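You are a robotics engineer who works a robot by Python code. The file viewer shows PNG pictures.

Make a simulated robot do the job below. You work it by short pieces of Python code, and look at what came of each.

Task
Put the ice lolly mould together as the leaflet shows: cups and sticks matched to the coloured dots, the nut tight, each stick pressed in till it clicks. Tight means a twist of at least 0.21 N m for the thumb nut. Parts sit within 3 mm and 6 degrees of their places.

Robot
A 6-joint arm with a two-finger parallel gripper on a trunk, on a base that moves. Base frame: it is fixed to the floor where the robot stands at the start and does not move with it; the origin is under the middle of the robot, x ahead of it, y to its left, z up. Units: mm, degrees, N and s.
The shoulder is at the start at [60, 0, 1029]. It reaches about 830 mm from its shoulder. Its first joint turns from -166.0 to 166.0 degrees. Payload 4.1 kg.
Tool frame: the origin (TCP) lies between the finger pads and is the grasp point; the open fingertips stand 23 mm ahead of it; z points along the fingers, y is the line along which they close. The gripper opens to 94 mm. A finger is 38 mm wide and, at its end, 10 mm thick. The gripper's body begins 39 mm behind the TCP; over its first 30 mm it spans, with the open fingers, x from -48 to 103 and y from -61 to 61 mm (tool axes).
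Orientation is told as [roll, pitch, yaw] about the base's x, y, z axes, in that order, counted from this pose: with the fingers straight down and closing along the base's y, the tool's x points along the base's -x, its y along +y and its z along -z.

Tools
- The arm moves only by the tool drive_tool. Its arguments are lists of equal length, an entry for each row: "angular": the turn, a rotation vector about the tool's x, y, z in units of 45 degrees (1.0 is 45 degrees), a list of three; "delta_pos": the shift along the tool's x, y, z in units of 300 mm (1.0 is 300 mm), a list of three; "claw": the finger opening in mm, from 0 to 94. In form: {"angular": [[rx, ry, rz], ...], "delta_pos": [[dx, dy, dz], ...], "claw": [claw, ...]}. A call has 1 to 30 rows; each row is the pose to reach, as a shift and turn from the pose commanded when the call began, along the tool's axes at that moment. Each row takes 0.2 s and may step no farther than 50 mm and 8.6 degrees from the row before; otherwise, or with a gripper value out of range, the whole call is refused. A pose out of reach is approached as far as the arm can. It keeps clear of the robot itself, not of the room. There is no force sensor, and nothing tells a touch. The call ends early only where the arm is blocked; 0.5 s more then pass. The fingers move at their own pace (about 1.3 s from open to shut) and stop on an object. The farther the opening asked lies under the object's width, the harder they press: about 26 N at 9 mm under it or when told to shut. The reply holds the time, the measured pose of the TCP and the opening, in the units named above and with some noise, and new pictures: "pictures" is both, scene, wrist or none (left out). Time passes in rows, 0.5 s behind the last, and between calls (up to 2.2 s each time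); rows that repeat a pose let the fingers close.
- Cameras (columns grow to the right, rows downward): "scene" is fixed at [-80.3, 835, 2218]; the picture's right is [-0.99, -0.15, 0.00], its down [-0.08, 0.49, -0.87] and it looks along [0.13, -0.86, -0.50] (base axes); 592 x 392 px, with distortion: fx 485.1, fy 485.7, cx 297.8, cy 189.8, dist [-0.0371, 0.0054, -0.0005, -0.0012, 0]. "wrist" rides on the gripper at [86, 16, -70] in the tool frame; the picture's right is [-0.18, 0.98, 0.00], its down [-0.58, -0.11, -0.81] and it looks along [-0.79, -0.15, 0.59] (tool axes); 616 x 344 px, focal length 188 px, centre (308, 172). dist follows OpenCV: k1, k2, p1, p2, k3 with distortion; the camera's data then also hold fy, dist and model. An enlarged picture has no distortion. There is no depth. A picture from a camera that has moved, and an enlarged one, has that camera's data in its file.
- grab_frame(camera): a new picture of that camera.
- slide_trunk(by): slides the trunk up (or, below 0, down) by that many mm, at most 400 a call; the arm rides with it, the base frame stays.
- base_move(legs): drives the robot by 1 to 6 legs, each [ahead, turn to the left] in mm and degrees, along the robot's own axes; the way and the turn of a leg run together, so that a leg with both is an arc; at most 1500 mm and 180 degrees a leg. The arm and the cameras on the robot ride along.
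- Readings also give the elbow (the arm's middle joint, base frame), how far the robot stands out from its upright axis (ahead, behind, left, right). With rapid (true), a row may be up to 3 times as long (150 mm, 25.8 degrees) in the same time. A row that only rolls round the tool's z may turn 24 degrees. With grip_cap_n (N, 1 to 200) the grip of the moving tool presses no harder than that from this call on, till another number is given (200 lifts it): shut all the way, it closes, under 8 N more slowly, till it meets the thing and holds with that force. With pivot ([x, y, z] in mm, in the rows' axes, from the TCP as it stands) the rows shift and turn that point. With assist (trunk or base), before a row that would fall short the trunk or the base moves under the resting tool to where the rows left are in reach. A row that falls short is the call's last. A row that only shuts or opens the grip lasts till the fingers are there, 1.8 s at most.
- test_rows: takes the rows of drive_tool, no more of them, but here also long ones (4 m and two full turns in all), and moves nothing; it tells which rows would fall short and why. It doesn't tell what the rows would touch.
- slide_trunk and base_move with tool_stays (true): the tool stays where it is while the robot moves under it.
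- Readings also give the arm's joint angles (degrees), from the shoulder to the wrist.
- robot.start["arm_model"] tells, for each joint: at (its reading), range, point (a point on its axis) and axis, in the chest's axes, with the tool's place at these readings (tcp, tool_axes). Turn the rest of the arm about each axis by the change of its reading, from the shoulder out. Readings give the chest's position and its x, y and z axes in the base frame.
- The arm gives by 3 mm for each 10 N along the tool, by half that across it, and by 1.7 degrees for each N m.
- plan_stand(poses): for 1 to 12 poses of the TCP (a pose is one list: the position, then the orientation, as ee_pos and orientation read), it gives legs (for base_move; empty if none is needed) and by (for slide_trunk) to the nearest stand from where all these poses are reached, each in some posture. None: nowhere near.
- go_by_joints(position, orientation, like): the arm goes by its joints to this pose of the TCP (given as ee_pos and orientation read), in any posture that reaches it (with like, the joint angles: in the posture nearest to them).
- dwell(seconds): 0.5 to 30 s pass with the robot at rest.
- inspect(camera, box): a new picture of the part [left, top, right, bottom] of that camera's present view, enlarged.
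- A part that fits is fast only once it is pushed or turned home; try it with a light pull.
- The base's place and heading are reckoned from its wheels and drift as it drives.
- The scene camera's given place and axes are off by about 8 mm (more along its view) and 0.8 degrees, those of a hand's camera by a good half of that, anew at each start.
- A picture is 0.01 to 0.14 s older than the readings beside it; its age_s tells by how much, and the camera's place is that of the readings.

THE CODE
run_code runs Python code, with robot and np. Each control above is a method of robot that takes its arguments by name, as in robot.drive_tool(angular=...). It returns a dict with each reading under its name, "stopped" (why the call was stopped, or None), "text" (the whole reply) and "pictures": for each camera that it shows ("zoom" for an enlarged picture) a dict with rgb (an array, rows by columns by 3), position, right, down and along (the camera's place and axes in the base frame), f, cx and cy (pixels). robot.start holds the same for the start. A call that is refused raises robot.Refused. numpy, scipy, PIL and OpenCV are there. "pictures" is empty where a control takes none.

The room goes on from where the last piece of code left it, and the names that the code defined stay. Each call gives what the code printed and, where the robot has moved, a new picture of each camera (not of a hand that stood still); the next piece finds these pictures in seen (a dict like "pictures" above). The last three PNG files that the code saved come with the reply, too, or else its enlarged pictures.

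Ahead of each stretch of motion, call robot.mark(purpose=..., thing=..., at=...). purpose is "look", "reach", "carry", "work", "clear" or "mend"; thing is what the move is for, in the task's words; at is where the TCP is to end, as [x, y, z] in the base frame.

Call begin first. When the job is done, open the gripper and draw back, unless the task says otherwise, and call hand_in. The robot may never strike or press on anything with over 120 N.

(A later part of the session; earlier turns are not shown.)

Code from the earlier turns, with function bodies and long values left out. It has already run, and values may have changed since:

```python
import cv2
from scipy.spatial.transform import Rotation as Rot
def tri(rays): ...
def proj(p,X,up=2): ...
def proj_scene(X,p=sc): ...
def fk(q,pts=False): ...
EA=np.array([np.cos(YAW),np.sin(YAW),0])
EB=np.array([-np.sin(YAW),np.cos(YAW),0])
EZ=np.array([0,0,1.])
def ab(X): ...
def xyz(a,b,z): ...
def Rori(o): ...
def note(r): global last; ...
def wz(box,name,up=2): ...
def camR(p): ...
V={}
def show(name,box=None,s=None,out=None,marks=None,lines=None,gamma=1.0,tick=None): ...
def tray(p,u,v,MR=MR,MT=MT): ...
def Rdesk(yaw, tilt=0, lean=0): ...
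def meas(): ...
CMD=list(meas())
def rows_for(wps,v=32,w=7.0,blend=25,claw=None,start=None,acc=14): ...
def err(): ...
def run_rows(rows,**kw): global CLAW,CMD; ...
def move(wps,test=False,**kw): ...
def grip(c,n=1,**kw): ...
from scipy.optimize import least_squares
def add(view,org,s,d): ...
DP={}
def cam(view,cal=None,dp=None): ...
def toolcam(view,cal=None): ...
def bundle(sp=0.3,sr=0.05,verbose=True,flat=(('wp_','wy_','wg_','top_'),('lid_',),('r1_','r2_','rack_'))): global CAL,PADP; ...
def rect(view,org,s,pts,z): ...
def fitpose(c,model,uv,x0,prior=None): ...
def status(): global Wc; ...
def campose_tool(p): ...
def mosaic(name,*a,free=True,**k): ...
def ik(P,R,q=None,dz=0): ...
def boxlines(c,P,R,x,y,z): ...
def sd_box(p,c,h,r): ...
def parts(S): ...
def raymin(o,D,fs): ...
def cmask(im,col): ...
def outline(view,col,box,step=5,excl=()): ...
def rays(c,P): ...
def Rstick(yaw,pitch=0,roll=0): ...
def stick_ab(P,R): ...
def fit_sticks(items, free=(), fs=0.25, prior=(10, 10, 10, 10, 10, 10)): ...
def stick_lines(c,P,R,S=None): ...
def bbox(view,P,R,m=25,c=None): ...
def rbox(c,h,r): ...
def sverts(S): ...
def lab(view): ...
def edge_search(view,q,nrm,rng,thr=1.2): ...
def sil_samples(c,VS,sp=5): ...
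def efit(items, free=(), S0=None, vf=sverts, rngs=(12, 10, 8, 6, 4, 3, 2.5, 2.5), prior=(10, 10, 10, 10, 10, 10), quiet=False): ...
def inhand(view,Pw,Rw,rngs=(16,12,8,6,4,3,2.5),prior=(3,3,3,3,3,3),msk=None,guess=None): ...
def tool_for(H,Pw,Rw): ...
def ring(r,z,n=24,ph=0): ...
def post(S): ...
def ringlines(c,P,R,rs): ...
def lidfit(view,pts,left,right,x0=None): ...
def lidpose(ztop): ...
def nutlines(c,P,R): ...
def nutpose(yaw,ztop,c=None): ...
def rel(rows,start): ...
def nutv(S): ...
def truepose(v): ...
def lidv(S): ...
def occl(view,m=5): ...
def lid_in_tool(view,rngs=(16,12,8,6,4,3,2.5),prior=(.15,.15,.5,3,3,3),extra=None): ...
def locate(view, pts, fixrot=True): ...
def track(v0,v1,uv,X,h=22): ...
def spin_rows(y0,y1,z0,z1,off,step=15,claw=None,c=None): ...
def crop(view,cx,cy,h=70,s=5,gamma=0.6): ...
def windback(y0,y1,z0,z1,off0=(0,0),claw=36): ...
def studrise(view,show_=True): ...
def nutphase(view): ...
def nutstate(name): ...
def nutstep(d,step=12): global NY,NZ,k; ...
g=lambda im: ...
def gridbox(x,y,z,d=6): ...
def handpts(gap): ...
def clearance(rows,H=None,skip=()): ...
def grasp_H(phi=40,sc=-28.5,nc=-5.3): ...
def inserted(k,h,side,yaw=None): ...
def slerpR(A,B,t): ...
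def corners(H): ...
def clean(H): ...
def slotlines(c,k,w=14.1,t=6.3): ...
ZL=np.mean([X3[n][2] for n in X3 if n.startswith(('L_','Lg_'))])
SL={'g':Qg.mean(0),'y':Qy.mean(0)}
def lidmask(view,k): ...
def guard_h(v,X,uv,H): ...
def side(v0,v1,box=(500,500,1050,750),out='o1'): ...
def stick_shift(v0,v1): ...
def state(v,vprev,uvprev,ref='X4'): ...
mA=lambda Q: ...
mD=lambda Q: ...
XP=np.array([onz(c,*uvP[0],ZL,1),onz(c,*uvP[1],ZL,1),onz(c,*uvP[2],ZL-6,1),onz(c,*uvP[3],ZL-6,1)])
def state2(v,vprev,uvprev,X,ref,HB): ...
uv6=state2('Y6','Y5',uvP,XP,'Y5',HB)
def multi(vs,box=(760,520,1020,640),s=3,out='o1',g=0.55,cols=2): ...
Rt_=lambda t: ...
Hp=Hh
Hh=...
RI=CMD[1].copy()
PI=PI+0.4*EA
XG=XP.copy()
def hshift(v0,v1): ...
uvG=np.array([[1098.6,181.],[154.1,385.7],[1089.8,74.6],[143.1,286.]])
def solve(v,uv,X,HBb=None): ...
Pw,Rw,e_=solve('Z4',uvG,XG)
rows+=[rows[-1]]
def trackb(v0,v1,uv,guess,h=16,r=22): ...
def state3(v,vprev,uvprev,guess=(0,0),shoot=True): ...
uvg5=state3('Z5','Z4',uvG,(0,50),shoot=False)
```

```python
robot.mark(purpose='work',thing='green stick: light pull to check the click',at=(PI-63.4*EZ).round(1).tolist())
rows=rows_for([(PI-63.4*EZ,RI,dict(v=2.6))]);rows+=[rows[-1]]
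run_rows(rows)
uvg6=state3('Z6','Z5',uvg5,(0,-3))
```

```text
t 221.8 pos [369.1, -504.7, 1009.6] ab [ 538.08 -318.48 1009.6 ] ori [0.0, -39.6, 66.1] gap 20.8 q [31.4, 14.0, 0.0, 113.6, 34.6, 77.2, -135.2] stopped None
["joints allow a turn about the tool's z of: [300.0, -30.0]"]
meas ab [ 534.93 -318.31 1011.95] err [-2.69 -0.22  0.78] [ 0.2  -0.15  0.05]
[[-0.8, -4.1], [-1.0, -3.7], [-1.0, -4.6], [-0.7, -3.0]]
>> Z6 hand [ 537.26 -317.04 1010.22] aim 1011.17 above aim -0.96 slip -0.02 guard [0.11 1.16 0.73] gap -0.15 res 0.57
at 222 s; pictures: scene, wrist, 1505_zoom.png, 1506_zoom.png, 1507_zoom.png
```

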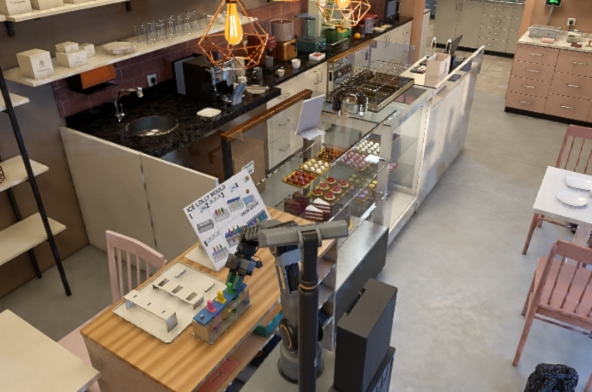

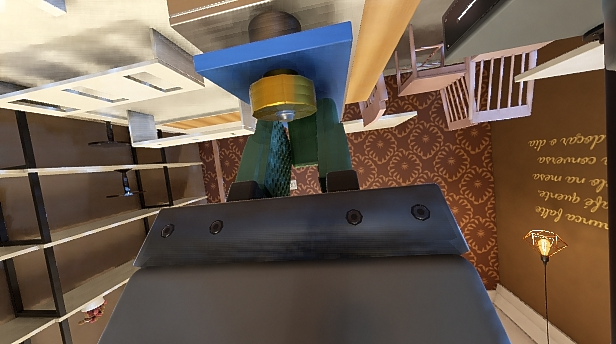

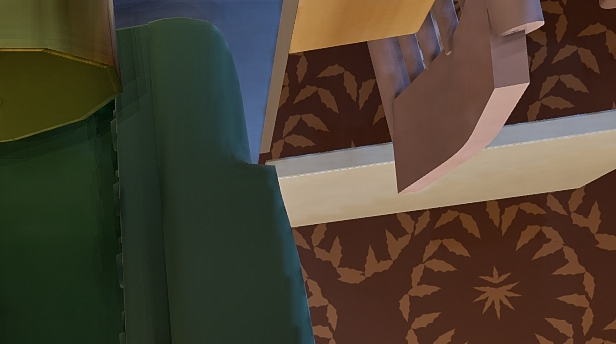

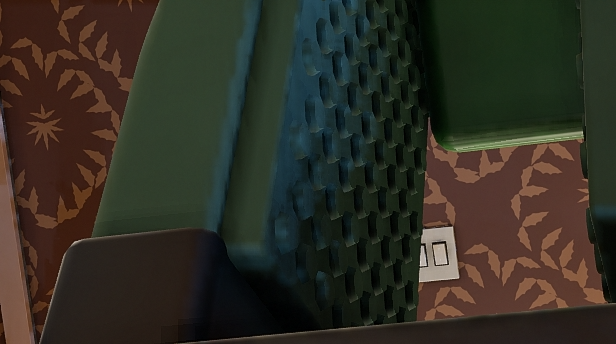

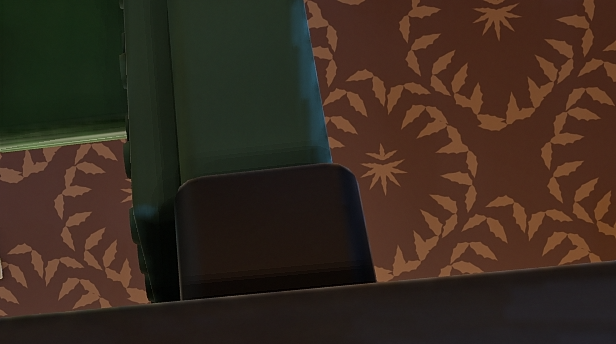

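```python
Pq=PI-64.7*EZ
robot.mark(purpose='clear',thing='green stick',at=Pq.round(1).tolist())
run_rows([(Pq,RI,0),(Pq,RI,0),(Pq,RI,35)])
uvg7=state3('Z7','Z6',uvg6,(0,0))
multi(['Z6','Z7','Y8','X6'],box=(800,520,1060,680),s=2.5)
multi(['Z6h','Z7h'],box=(380,640,680,1060),s=2,out='o2')
mosaic('S14',(210,270,260,320),cam='scene');DP['S14']=DP['S'];show('S14')
```

```text
t 223.3 pos [369.1, -504.6, 1009.6] ab [ 538.04 -318.39 1009.6 ] ori [0.0, -39.6, 66.1] gap 34.9 q [31.4, 14.0, 0.0, 113.6, 34.6, 77.2, -135.2] stopped None
["joints allow a turn about the tool's z of: [300.0, -30.0]"]
meas ab [ 534.96 -318.18 1011.88] err [-2.65 -0.09  2.  ] [ 0.21 -0.16  0.06]
[[0.9, -1.7], [-0.9, -1.0], [1.0, -1.3], [-0.6, -0.7]]
>> Z7 hand [ 537.3  -316.94 1010.22] aim 1009.87 above aim 0.35 slip -0.02 guard [0.15 1.27 0.74] gap -0.14 res 0.74
shown S14 origin (0, 0) scale 3.0
at 223 s; pictures: scene, wrist, o1.png, o2.png, S14.png
```

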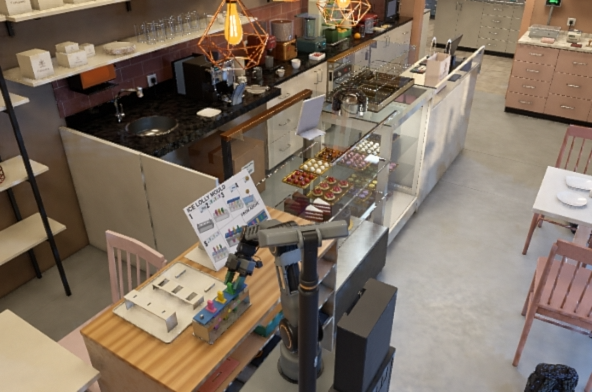

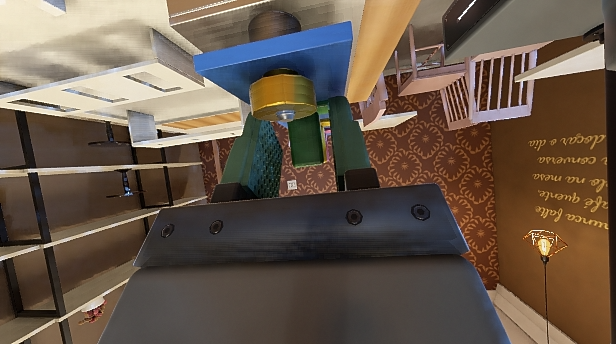

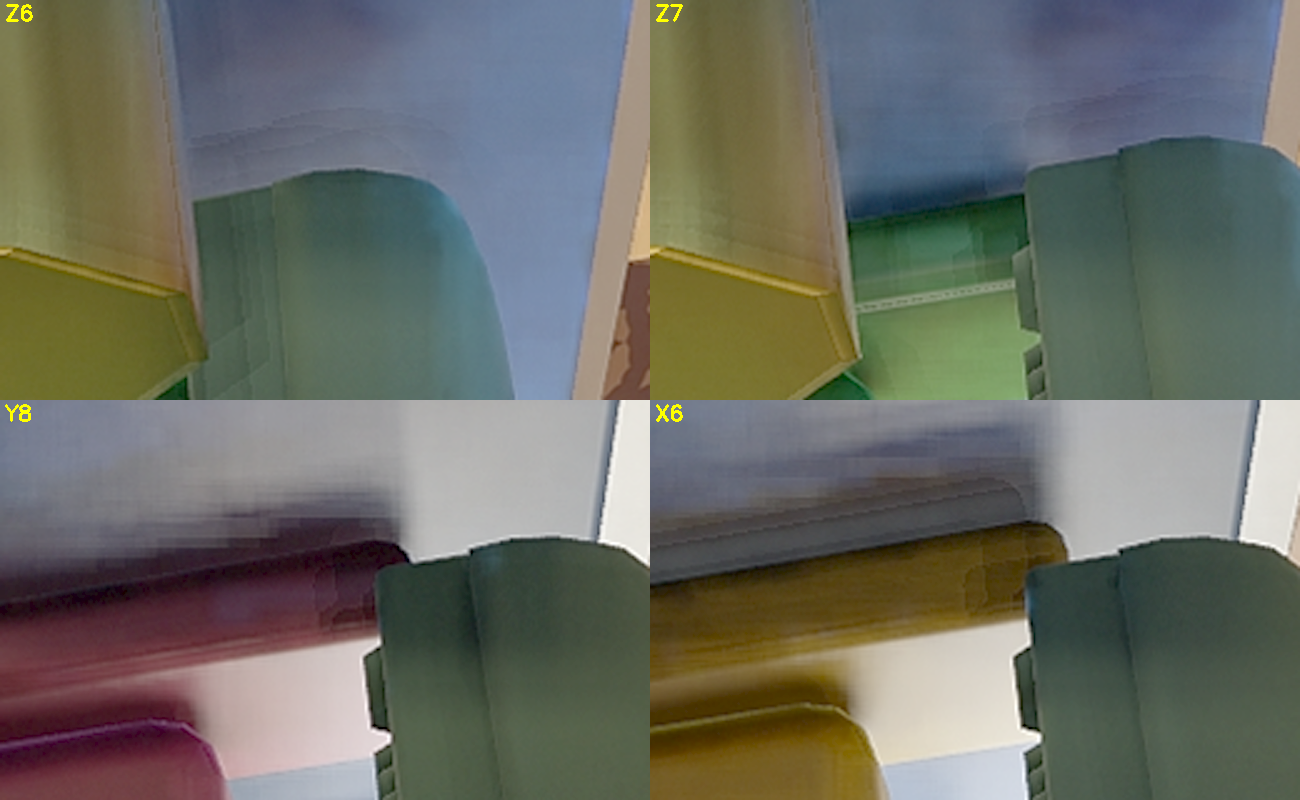

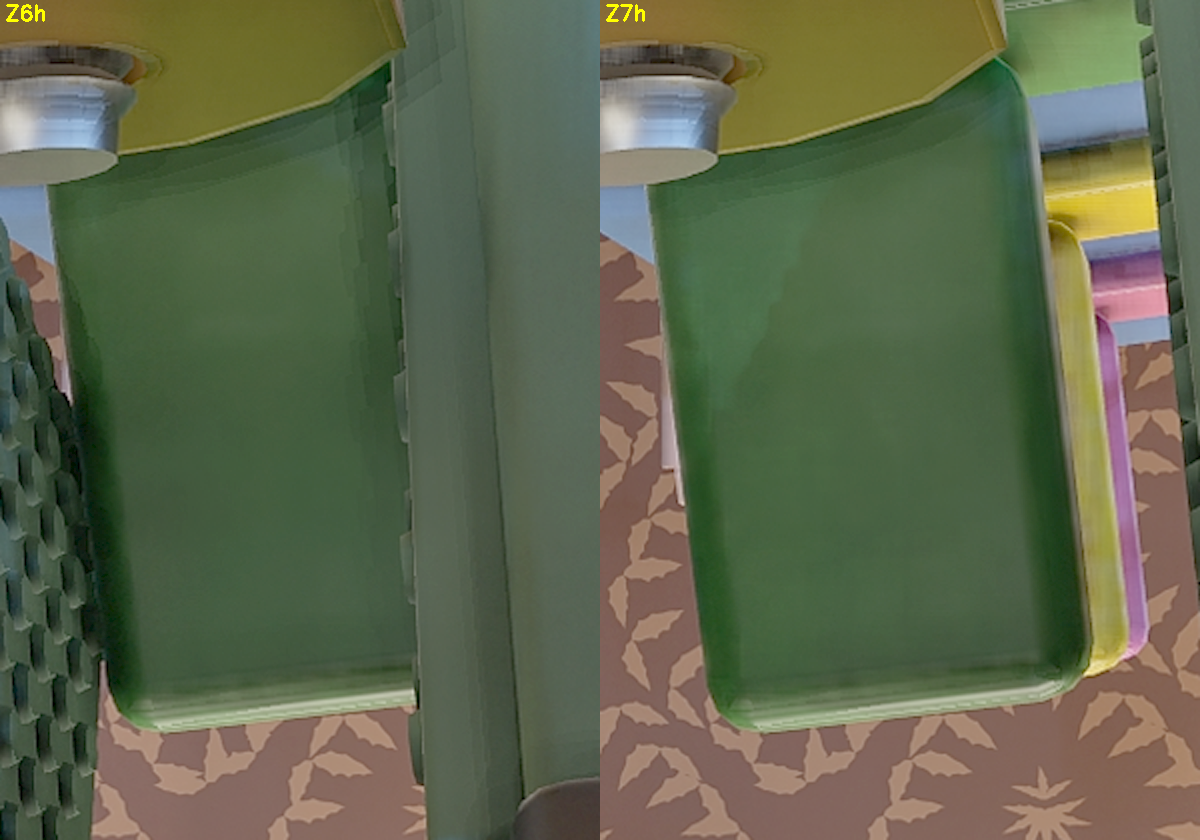

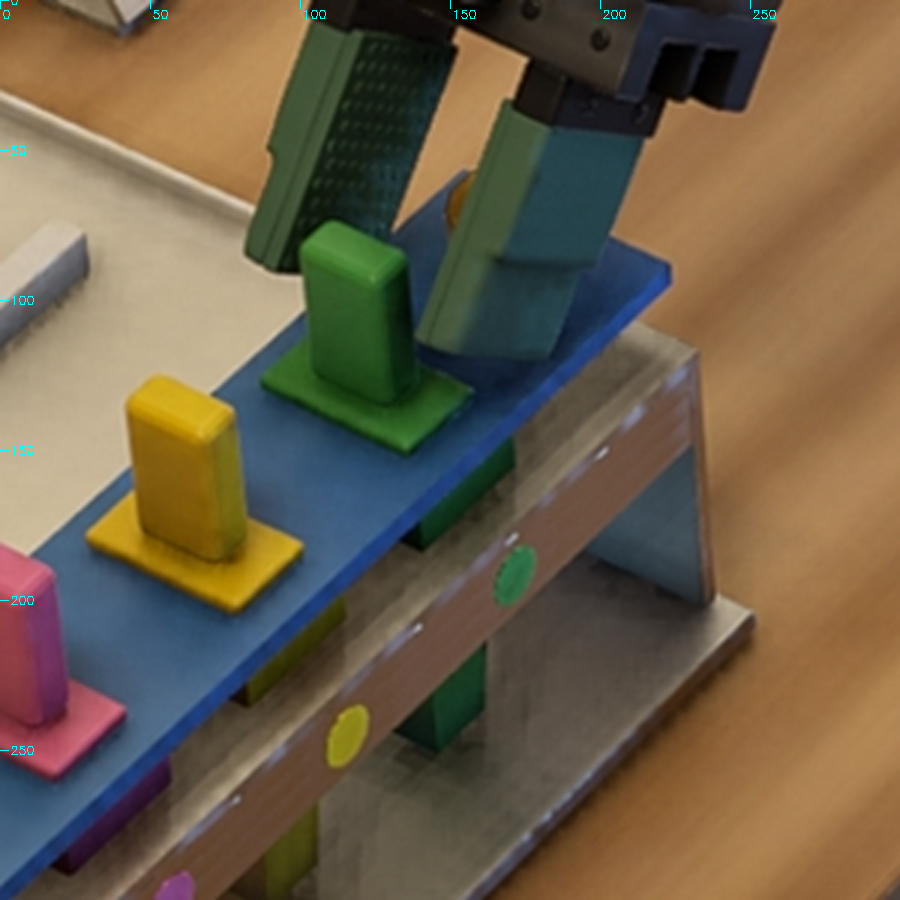

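```python
robot.mark(purpose='work',thing='green stick: light pull to check the click',at=(PI-61.2*EZ).round(1).tolist())
run_rows([(Pq,RI,0),(Pq,RI,0)]+rows_for([(PI-61.2*EZ,RI,dict(v=1.6,claw=0))])+[(PI-61.2*EZ,RI,0)]*3)
uvg8=state3('Z8','Z7',uvg7,(0,-10))
mosaic('S15',(210,270,260,320),cam='scene');DP['S15']=DP['S'];show('S15')
```

```text
t 225.5 pos [368.1, -503.9, 1013.8] ab [ 536.84 -318.14 1013.8 ] ori [0.0, -39.6, 66.1] gap 21.0 q [31.4, 13.7, 0.0, 113.5, 34.6, 77.6, -134.9] stopped None
["joints allow a turn about the tool's z of: [300.0, -30.0]"]
meas ab [ 535.35 -318.64 1013.85] err [-2.27 -0.56  0.47] [ 0.11 -0.09  0.08]
[[-16.2, 9.6], [21.0, 9.8], [-2.9, -13.9], [-8.1, -29.0]]
>> Z8 hand [ 536.93 -317.92 1011.16] aim 1013.37 above aim -2.21 slip -0.00 guard [-0.21  0.32  1.7 ] gap 0.84 res 21.08
shown S15 origin (0, 0) scale 3.0
at 226 s; pictures: scene, wrist, S15.png
```

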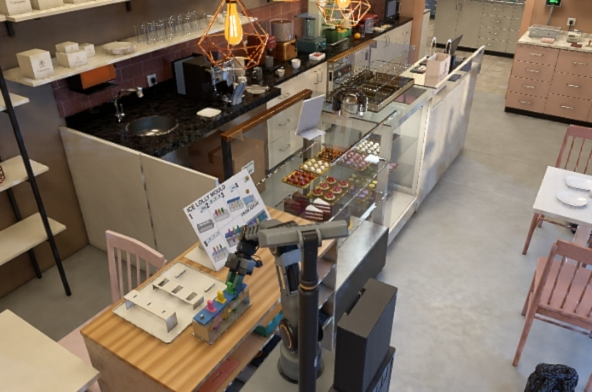

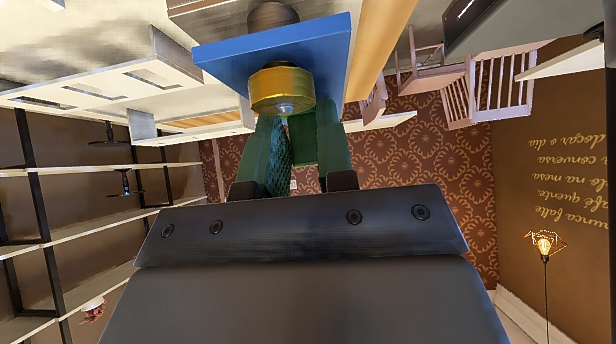

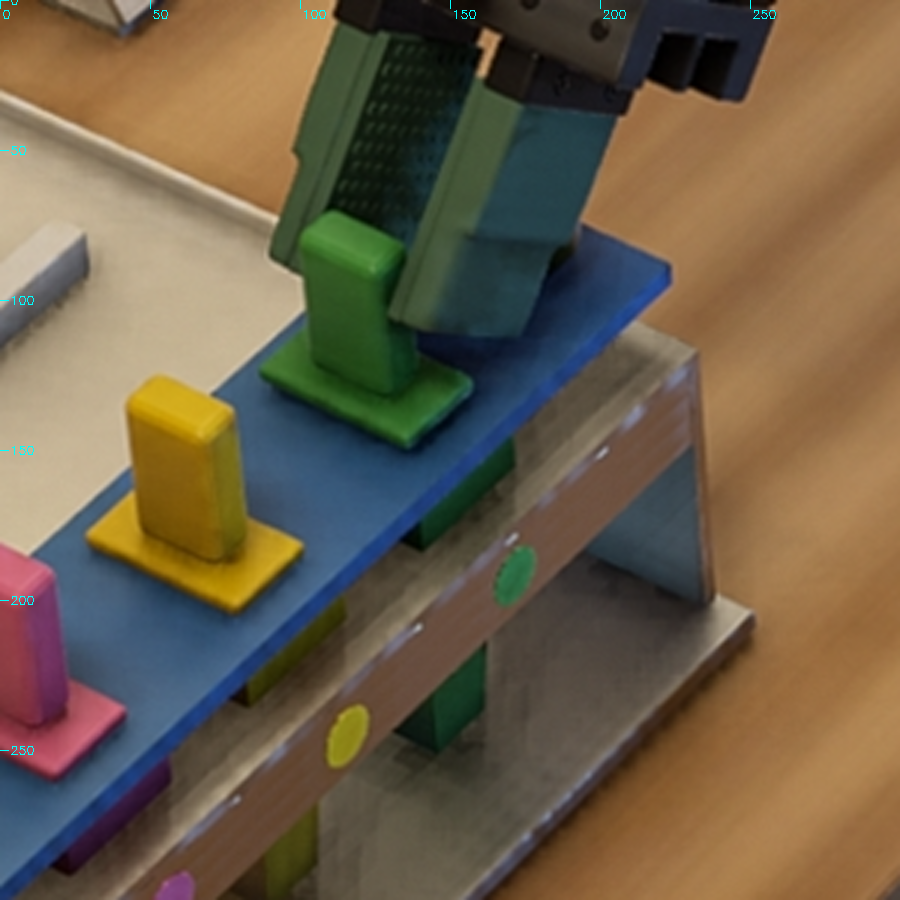

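```python
uvg8=state3('Z8','Z4',uvG,(-5,-8),shoot=False)
robot.mark(purpose='mend',thing='green stick: lift clear and press home again',at=(PI-71.6*EZ).round(1).tolist())
Pp=PI-71.6*EZ+1.2*EB
rows=rows_for([(PI-1*EZ,RI,dict(v=18))])
rows+=rows_for([(PI-12*EZ,RI,dict(v=7)),(PI-60*EZ,RI,dict(v=14)),(PI-65*EZ,RI,dict(v=3)),(Pp,RI,dict(v=2.4))],start=(PI-1*EZ,RI))
rows+=[rows[-1]]
run_rows(rows)
uvg9=state3('Z9','Z5',uvg5,(0,5))
mosaic('S16',(210,270,260,320),cam='scene');DP['S16']=DP['S'];show('S16')
show('Z9',gamma=0.7)
```

```text
[[-11.3, -4.3], [-12.3, -2.6], [-11.5, -4.0], [-12.1, -2.8]]
>> Z8 hand [ 537.22 -316.81 1012.95] aim 1013.37 above aim -0.42 slip -0.00 guard [0.01 1.34 3.43] gap 2.57 res 0.75
t 229.0 pos [367.7, -503.7, 1010.4] ab [ 536.39 -318.12 1010.4 ] ori [-0.3, -40.1, 66.1] gap 21.0 q [31.5, 14.4, 0.0, 113.4, 34.9, 77.4, -135.5] stopped None
["joints allow a turn about the tool's z of: [300.0, -30.0]"]
meas ab [ 536.01 -317.86 1009.51] err [-1.61 -0.98  6.54] [ 0.55 -0.09 -0.06]
[[2.3, 4.6], [-1.1, 2.0], [2.9, 3.0], [-1.4, 1.7]]
>> Z9 hand [ 537.35 -317.02 1009.94] aim 1002.97 above aim 6.97 slip 0.07 guard [0.25 1.39 0.61] gap -0.18 res 1.86
shown S16 origin (0, 0) scale 3.0
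shown Z9 origin (0, 0) scale 0.7738
at 229 s; pictures: scene, wrist, S16.png, Z9.png
```

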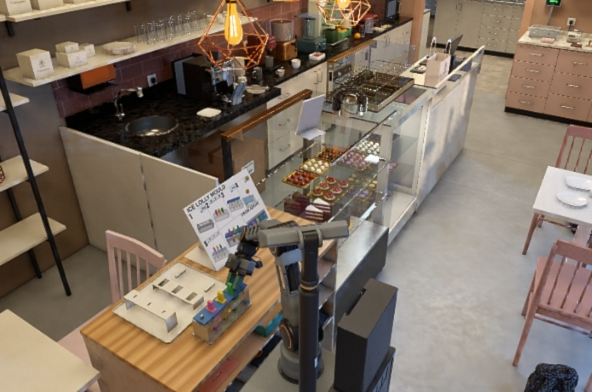

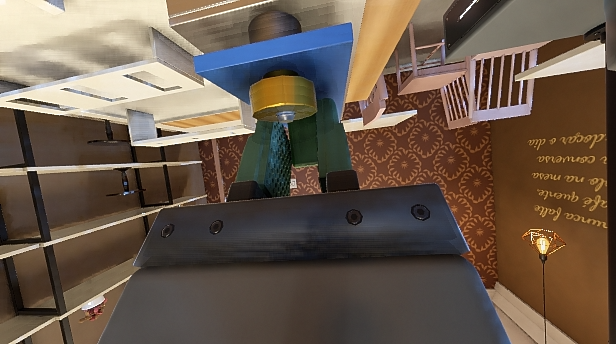

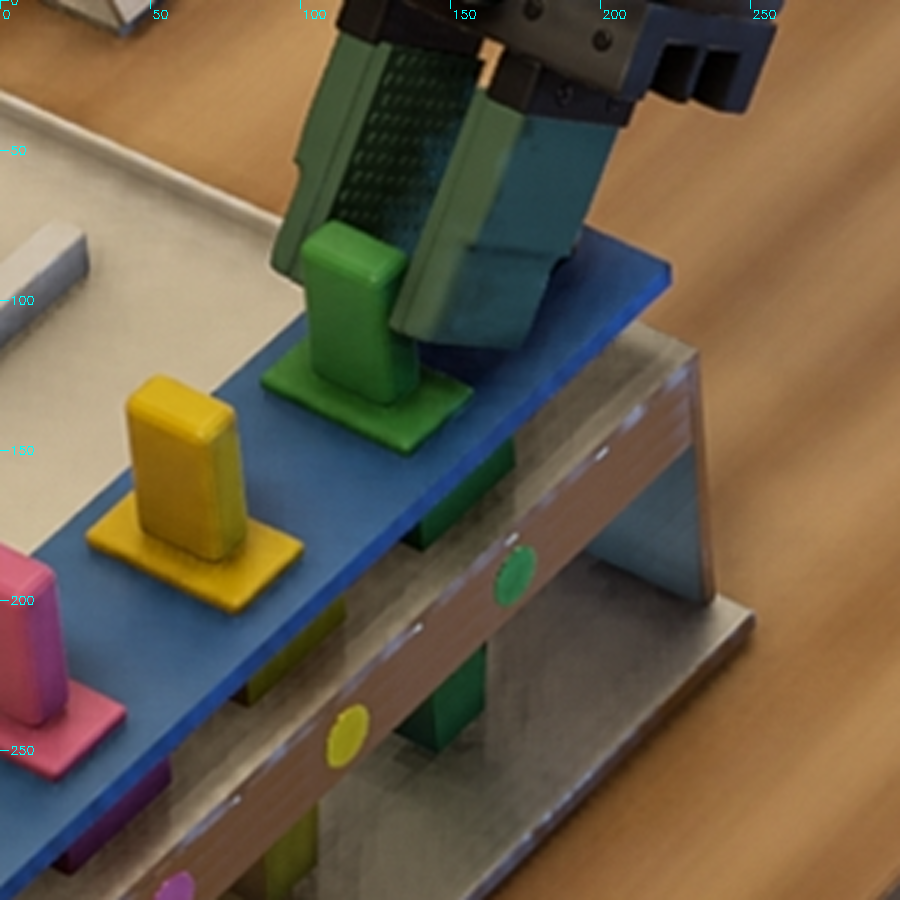

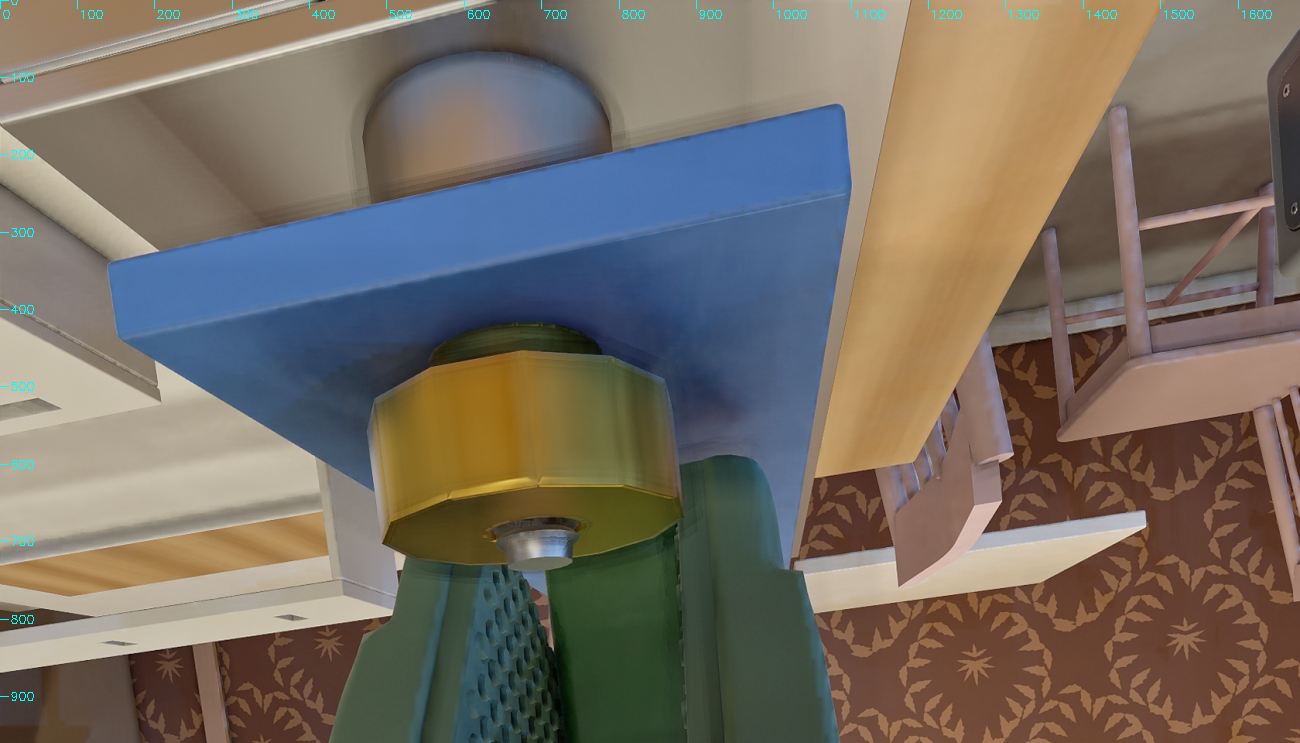

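```python
Pl=PI-62.2*EZ-0.3*EB
robot.mark(purpose='work',thing='green stick: light pull to check the click',at=Pl.round(1).tolist())
rows=rows_for([(PI-64.4*EZ,RI,dict(v=3.5)),(Pl,RI,dict(v=1.4))]);rows+=[rows[-1]]*2
run_rows(rows)
uvg10=state3('Z10','Z6',uvg6,(0,-10))
mosaic('S17',(210,270,260,320),cam='scene');DP['S17']=DP['S'];show('S17')
```

```text
t 230.7 pos [369.5, -504.4, 1012.3] ab [ 538.32 -318.05 1012.3 ] ori [-0.1, -39.6, 66.0] gap 21.0 q [31.5, 13.9, 0.0, 113.3, 34.6, 77.6, -135.0] stopped None
["joints allow a turn about the tool's z of: [300.0, -30.0]"]
meas ab [ 536.17 -318.53 1013.65] err [-1.44 -0.15  1.27] [ 0.11 -0.09 -0.05]
[[-6.9, 12.4], [6.1, -59.7], [3.1, -4.0], [2.7, -4.3]]
>> Z10 hand [ 536.5  -318.09 1011.55] aim 1012.37 above aim -0.82 slip 0.05 guard [-0.37  0.04  2.02] gap 1.21 res 36.91
shown S17 origin (0, 0) scale 3.0
at 231 s; pictures: scene, wrist, S17.png
```

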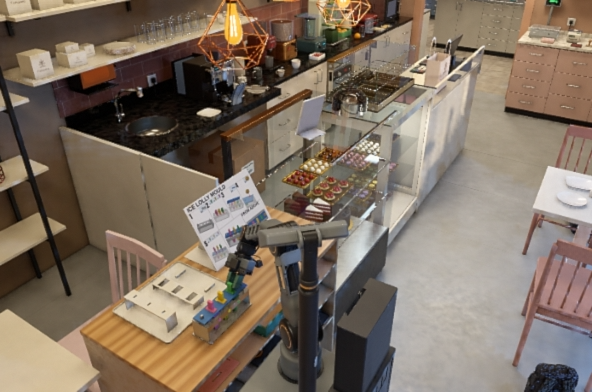

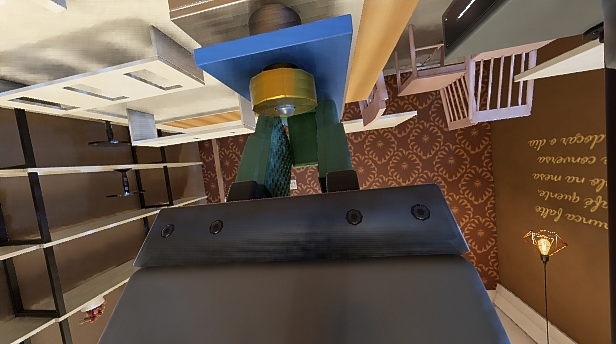

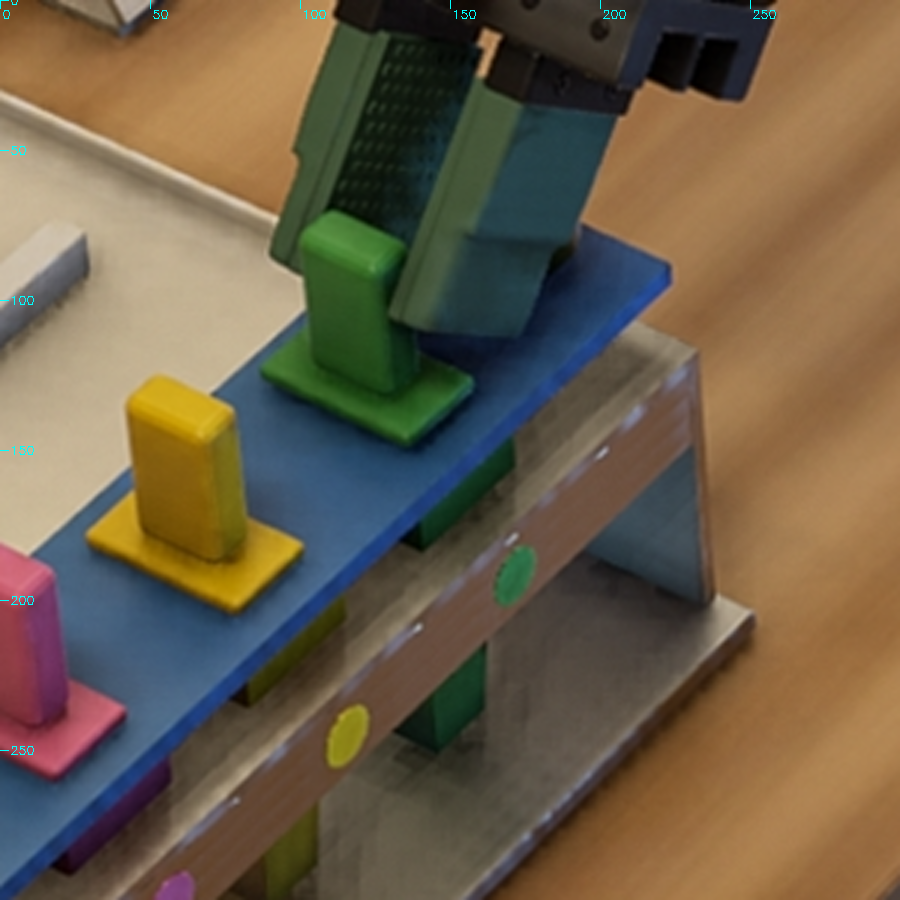

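```python
uvg10=state3('Z10','Z4',uvG,(0,0),shoot=False)
for v_ in ['Z4','Z5','Z6','Z7','Z8','Z9','Z10']:
    Pw,Rw=truepose(v_);print(v_,ab(Pw),'cmd',ab(V[v_]['cmd']),Rot.from_matrix(Rw@V[v_]['cmdR'].T).as_rotvec(degrees=True).round(2))
multi(['X3','X4','X5','X6','X7','X9','X10','X11'],box=(560,540,1000,700),s=1.5)
```

```text
[[-3.4, 8.4], [1.0, 8.0], [-3.4, 10.7], [1.3, 8.5]]
>> Z10 hand [ 537.66 -317.28 1012.48] aim 1012.37 above aim 0.10 slip 0.05 guard [0.52 0.87 2.95] gap 2.14 res 0.63
Z4 [ 537.83 -317.04 1012.78] cmd [ 537.62 -318.09 1012.57] [ 0.06 -0.14 -0.02]
Z5 [ 537.35 -317.12 1010.09] cmd [ 537.62 -318.09 1006.57] [ 0.27 -0.22 -0.02]
Z6 [ 537.26 -317.04 1010.22] cmd [ 537.62 -318.09 1011.17] [ 0.13 -0.21  0.04]
Z7 [ 537.3  -316.94 1010.22] cmd [ 537.62 -318.09 1009.87] [ 0.14 -0.21  0.04]
Z8 [ 537.22 -316.81 1012.95] cmd [ 537.62 -318.09 1013.37] [ 0.07 -0.11  0.06]
Z9 [ 537.35 -317.02 1009.94] cmd [ 537.62 -316.89 1002.97] [ 0.43 -0.4   0.  ]
Z10 [ 537.66 -317.28 1012.48] cmd [ 537.62 -318.39 1012.37] [ 0.06 -0.13 -0.04]
at 231 s; pictures: o1.png
```

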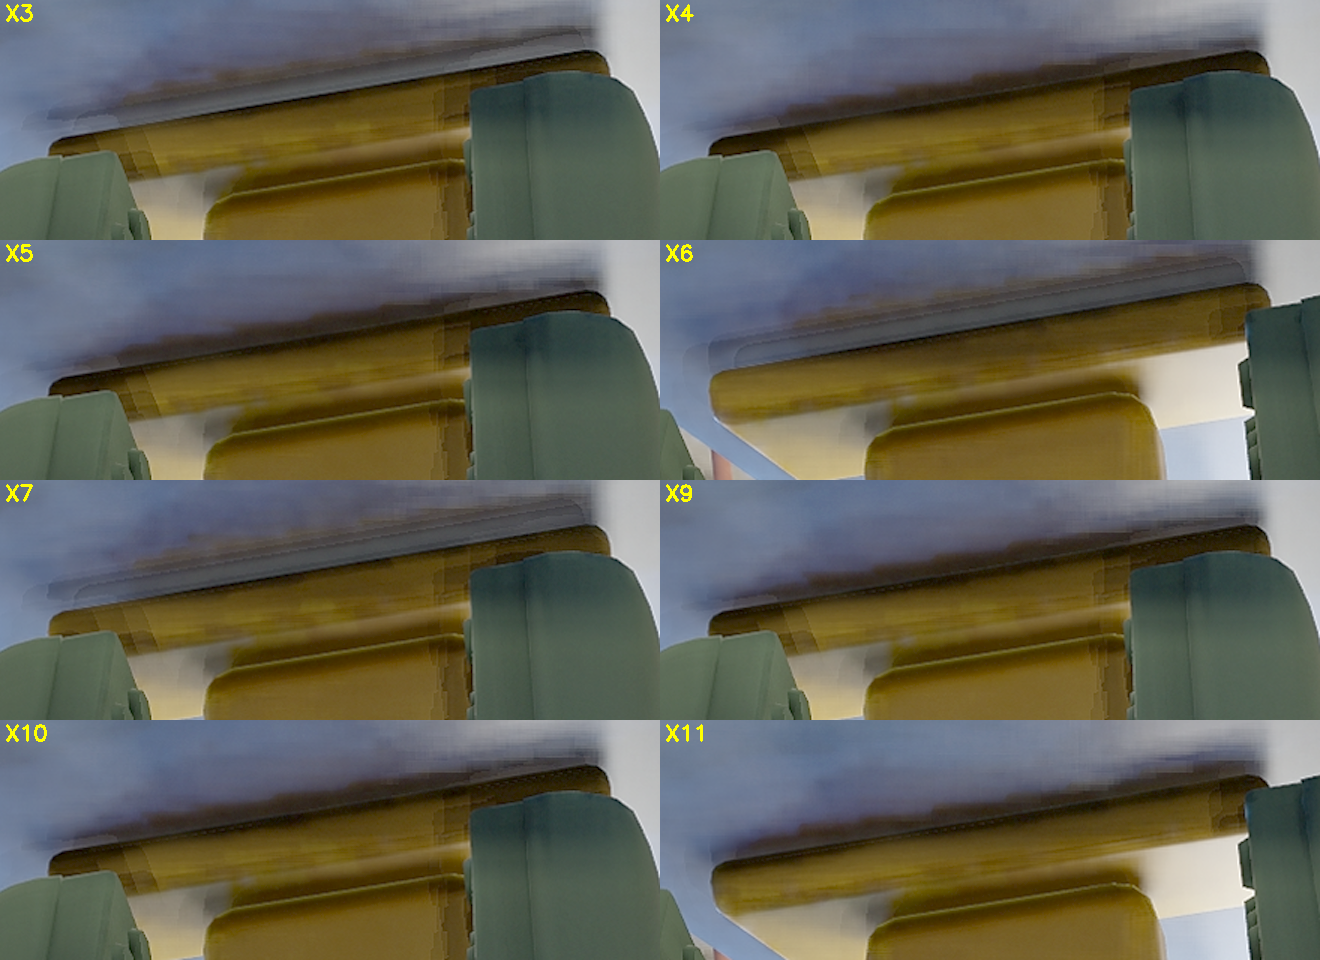

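```python
Pp=PI-69.2*EZ+0.5*EB
robot.mark(purpose='mend',thing='green stick: lift clear and press home again',at=Pp.round(1).tolist())
rows=rows_for([(PI-46*EZ,RI,dict(v=10))])
rows+=rows_for([(PI-61*EZ,RI,dict(v=9)),(Pp,RI,dict(v=2.6))],start=(PI-46*EZ,RI))
rows+=[rows[-1]]
run_rows(rows)
uvg11=state3('Z11','Z5',uvg5,(0,0))
robot.mark(purpose='work',thing='green stick: light pull to check the click',at=(PI-63.4*EZ).round(1).tolist())
rows=rows_for([(PI-63.4*EZ,RI,dict(v=2.6))]);rows+=[rows[-1]]
run_rows(rows)
uvg12=state3('Z12','Z6',uvg6,(0,0))
mosaic('S18',(210,270,260,320),cam='scene');DP['S18']=DP['S'];show('S18')
```

```text
t 233.2 pos [367.7, -504.1, 1009.1] ab [ 536.55 -318.48 1009.1 ] ori [-0.1, -39.9, 66.2] gap 21.0 q [31.6, 14.4, 0.0, 113.4, 34.9, 77.4, -135.5] stopped None
["joints allow a turn about the tool's z of: [300.0, -30.0]"]
meas ab [ 536.41 -318.99 1008.61] err [-1.21 -1.4   3.23] [ 0.49 -0.15  0.05]
[[1.9, 3.1], [-0.9, 2.5], [2.2, 2.9], [-1.5, 2.2]]
>> Z11 hand [ 537.31 -317.02 1009.94] aim 1005.37 above aim 4.56 slip 0.07 guard [0.17 1.35 0.57] gap -0.21 res 0.39
t 234.3 pos [367.7, -504.0, 1009.2] ab [ 536.51 -318.39 1009.2 ] ori [-0.2, -39.8, 66.2] gap 21.0 q [31.5, 14.0, 0.0, 113.6, 34.8, 77.3, -135.3] stopped None
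["joints allow a turn about the tool's z of: [300.0, -30.0]"]
meas ab [ 536.34 -317.61 1009.24] err [-1.27  0.48 -1.94] [ 0.37 -0.05 -0.06]
[[2.2, 4.3], [-0.9, 2.6], [2.5, 2.8], [-1.3, 1.7]]
>> Z12 hand [ 537.36 -316.92 1010.03] aim 1011.17 above aim -1.14 slip 0.07 guard [0.22 1.38 0.62] gap -0.17 res 1.76
shown S18 origin (0, 0) scale 3.0
at 234 s; pictures: scene, wrist, S18.png
```

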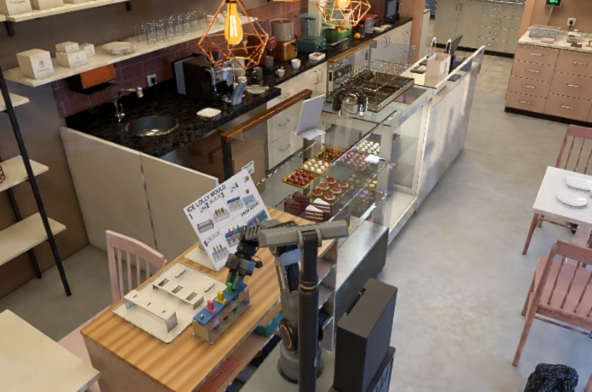

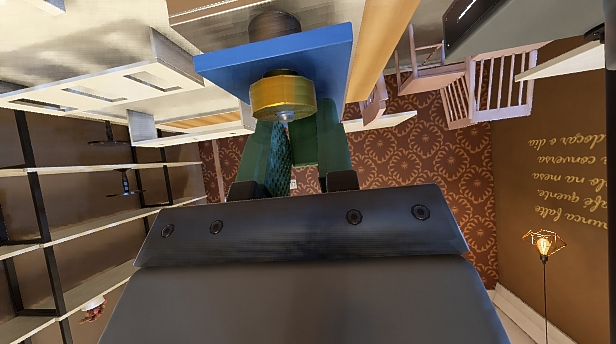

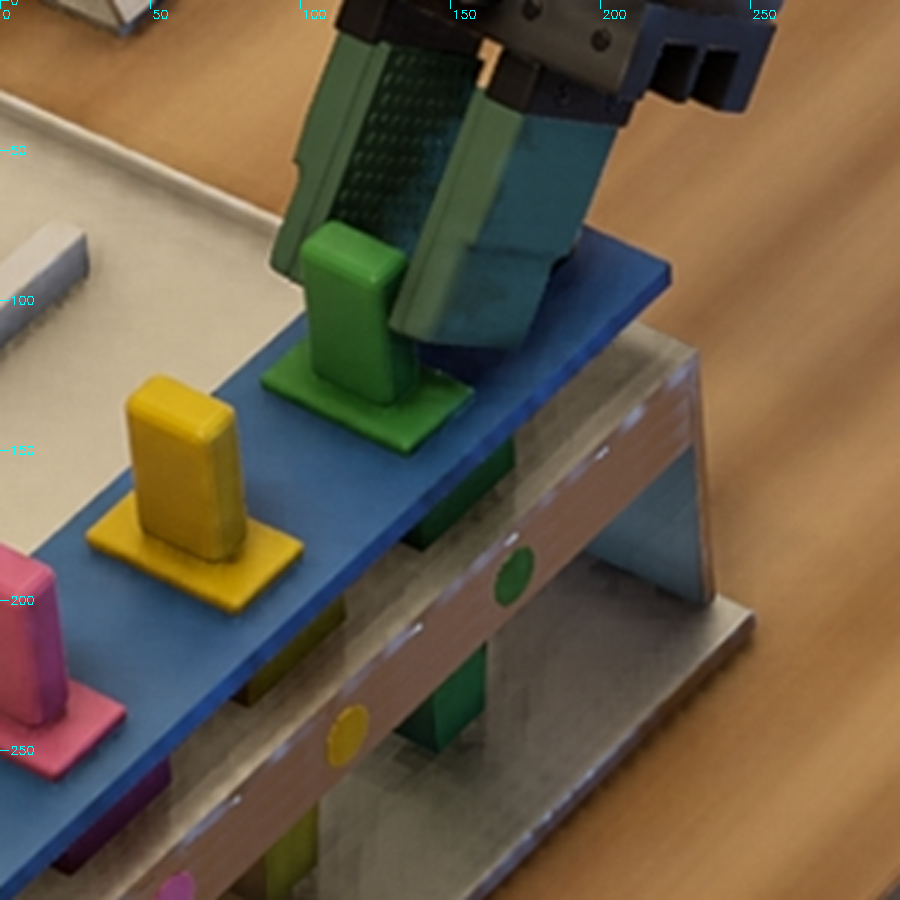

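```python
def sh(v0,v1,box):
    x0,y0,x1,y1=box;g=lambda v:cv2.cvtColor(V[v]['rgb'][y0:y1,x0:x1],cv2.COLOR_RGB2GRAY).astype(np.float32)
    w=cv2.createHanningWindow((x1-x0,y1-y0),cv2.CV_32F);return np.round(cv2.phaseCorrelate(g(v0),g(v1),w)[0],2)
for box in [(200,170,280,240),(190,70,250,130),(20,110,110,215),(0,60,50,130),(80,60,170,160)]:
    print(box,sh('S16','S18',box),sh('S14','S18',box))
multi(['S14','S16','S17','S18'],box=(0,0,300,300),s=2,g=1)
```

```text
(200, 170, 280, 240) [0.19 0.02] [0.01 0.02]
(190, 70, 250, 130) [-0.09  0.09] [-0.1   0.12]
(20, 110, 110, 215) [0.01 0.03] [0.02 0.03]
(0, 60, 50, 130) [-0.05  0.09] [-0.04  0.03]
(80, 60, 170, 160) [-0.06 -0.01] [-0.51 -0.44]
at 234 s; pictures: o1.png
```

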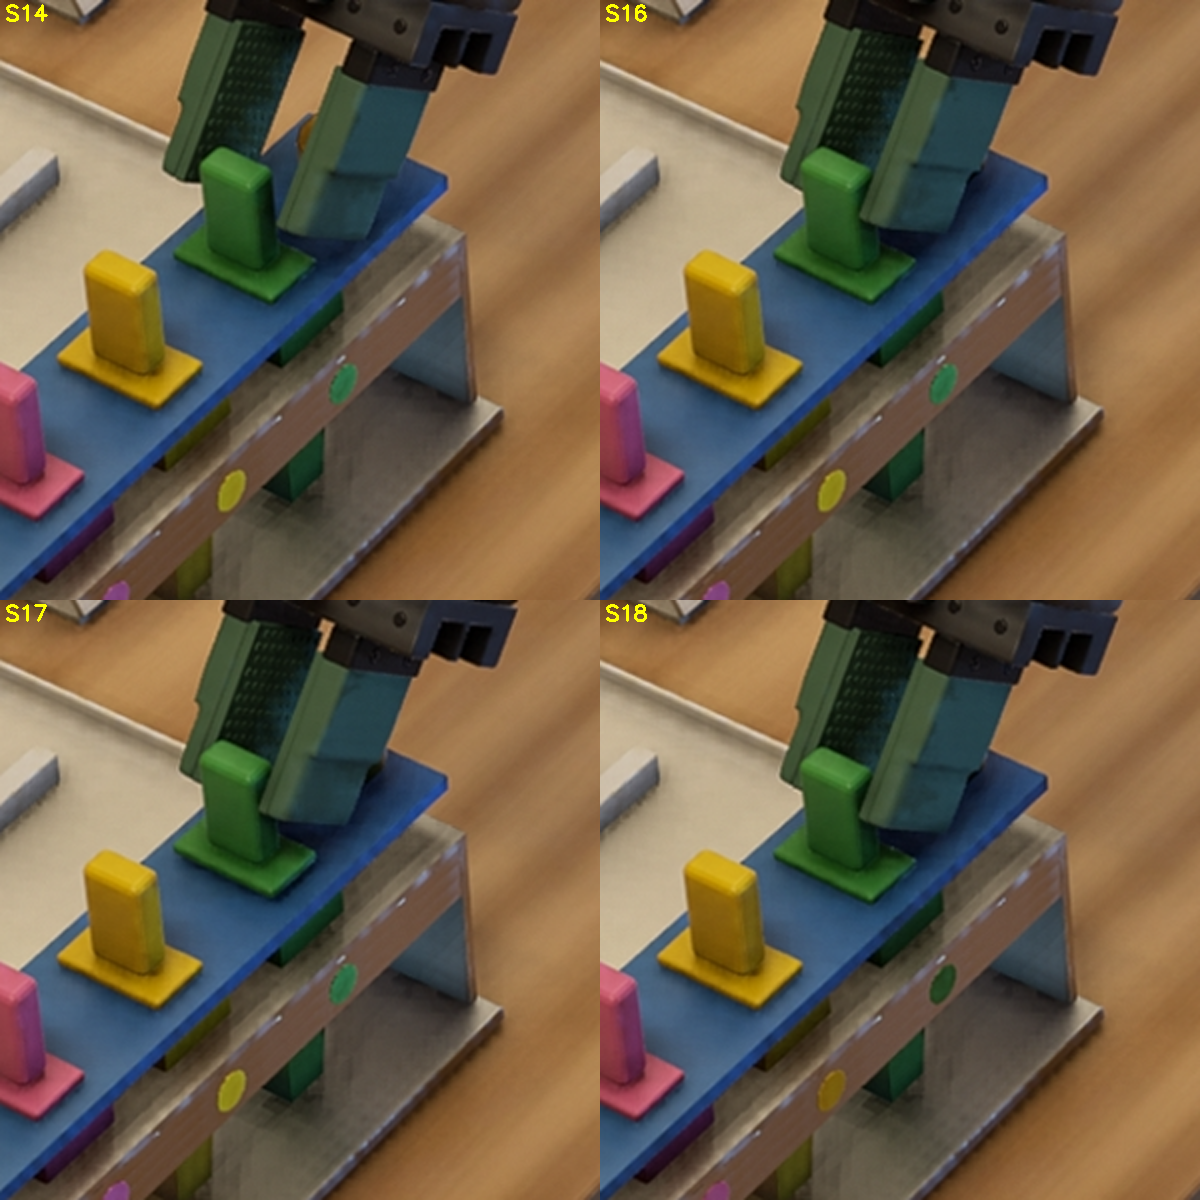

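```python
Pq=PI-64.8*EZ
robot.mark(purpose='clear',thing='green stick',at=Pq.round(1).tolist())
run_rows([(Pq,RI,0),(Pq,RI,0),(Pq,RI,35)])
uvg13=state3('Z13','Z12',uvg12,(0,0))
multi(['Z7','Z13'],box=(800,520,1060,680),s=2.5)
c=cam('Z13h',None,DP['Z13']+np.r_[0,0,0,-0.73*EZ-1.15*EB-0.15*EA])
L=[]
for k in 'gyp':
    P_,R_=inserted(k,0,-1);L+=stick_lines(c,P_,R_)[:6]
show('Z13h',(350,560,750,1080),lines=L,gamma=0.7,out='o2')
show('Z13h',(350,560,750,1080),gamma=0.7,out='o3')
```

```text
t 235.4 pos [367.7, -503.4, 1008.7] ab [ 536.28 -317.84 1008.7 ] ori [-0.5, -39.5, 66.4] gap 35.1 q [31.4, 13.9, 0.0, 113.8, 34.7, 76.8, -135.5] stopped None
["joints allow a turn about the tool's z of: [300.0, -30.0]"]
meas ab [ 537.56 -317.49 1009.46] err [-0.05  0.59 -0.32] [-0.03 -0.33 -0.04]
[[3.0, 14.0], [2.1, 8.8], [3.6, 14.9], [2.4, 9.0]]
>> Z13 hand [ 537.29 -316.63 1009.09] aim 1009.77 above aim -0.68 slip 1.08 guard [ 0.3   1.44 -0.49] gap -0.27 res 1.26
shown Z13h origin (350, 560) scale 1.7308
shown Z13h origin (350, 560) scale 1.7308
at 235 s; pictures: scene, wrist, o1.png, o2.png, o3.png
```

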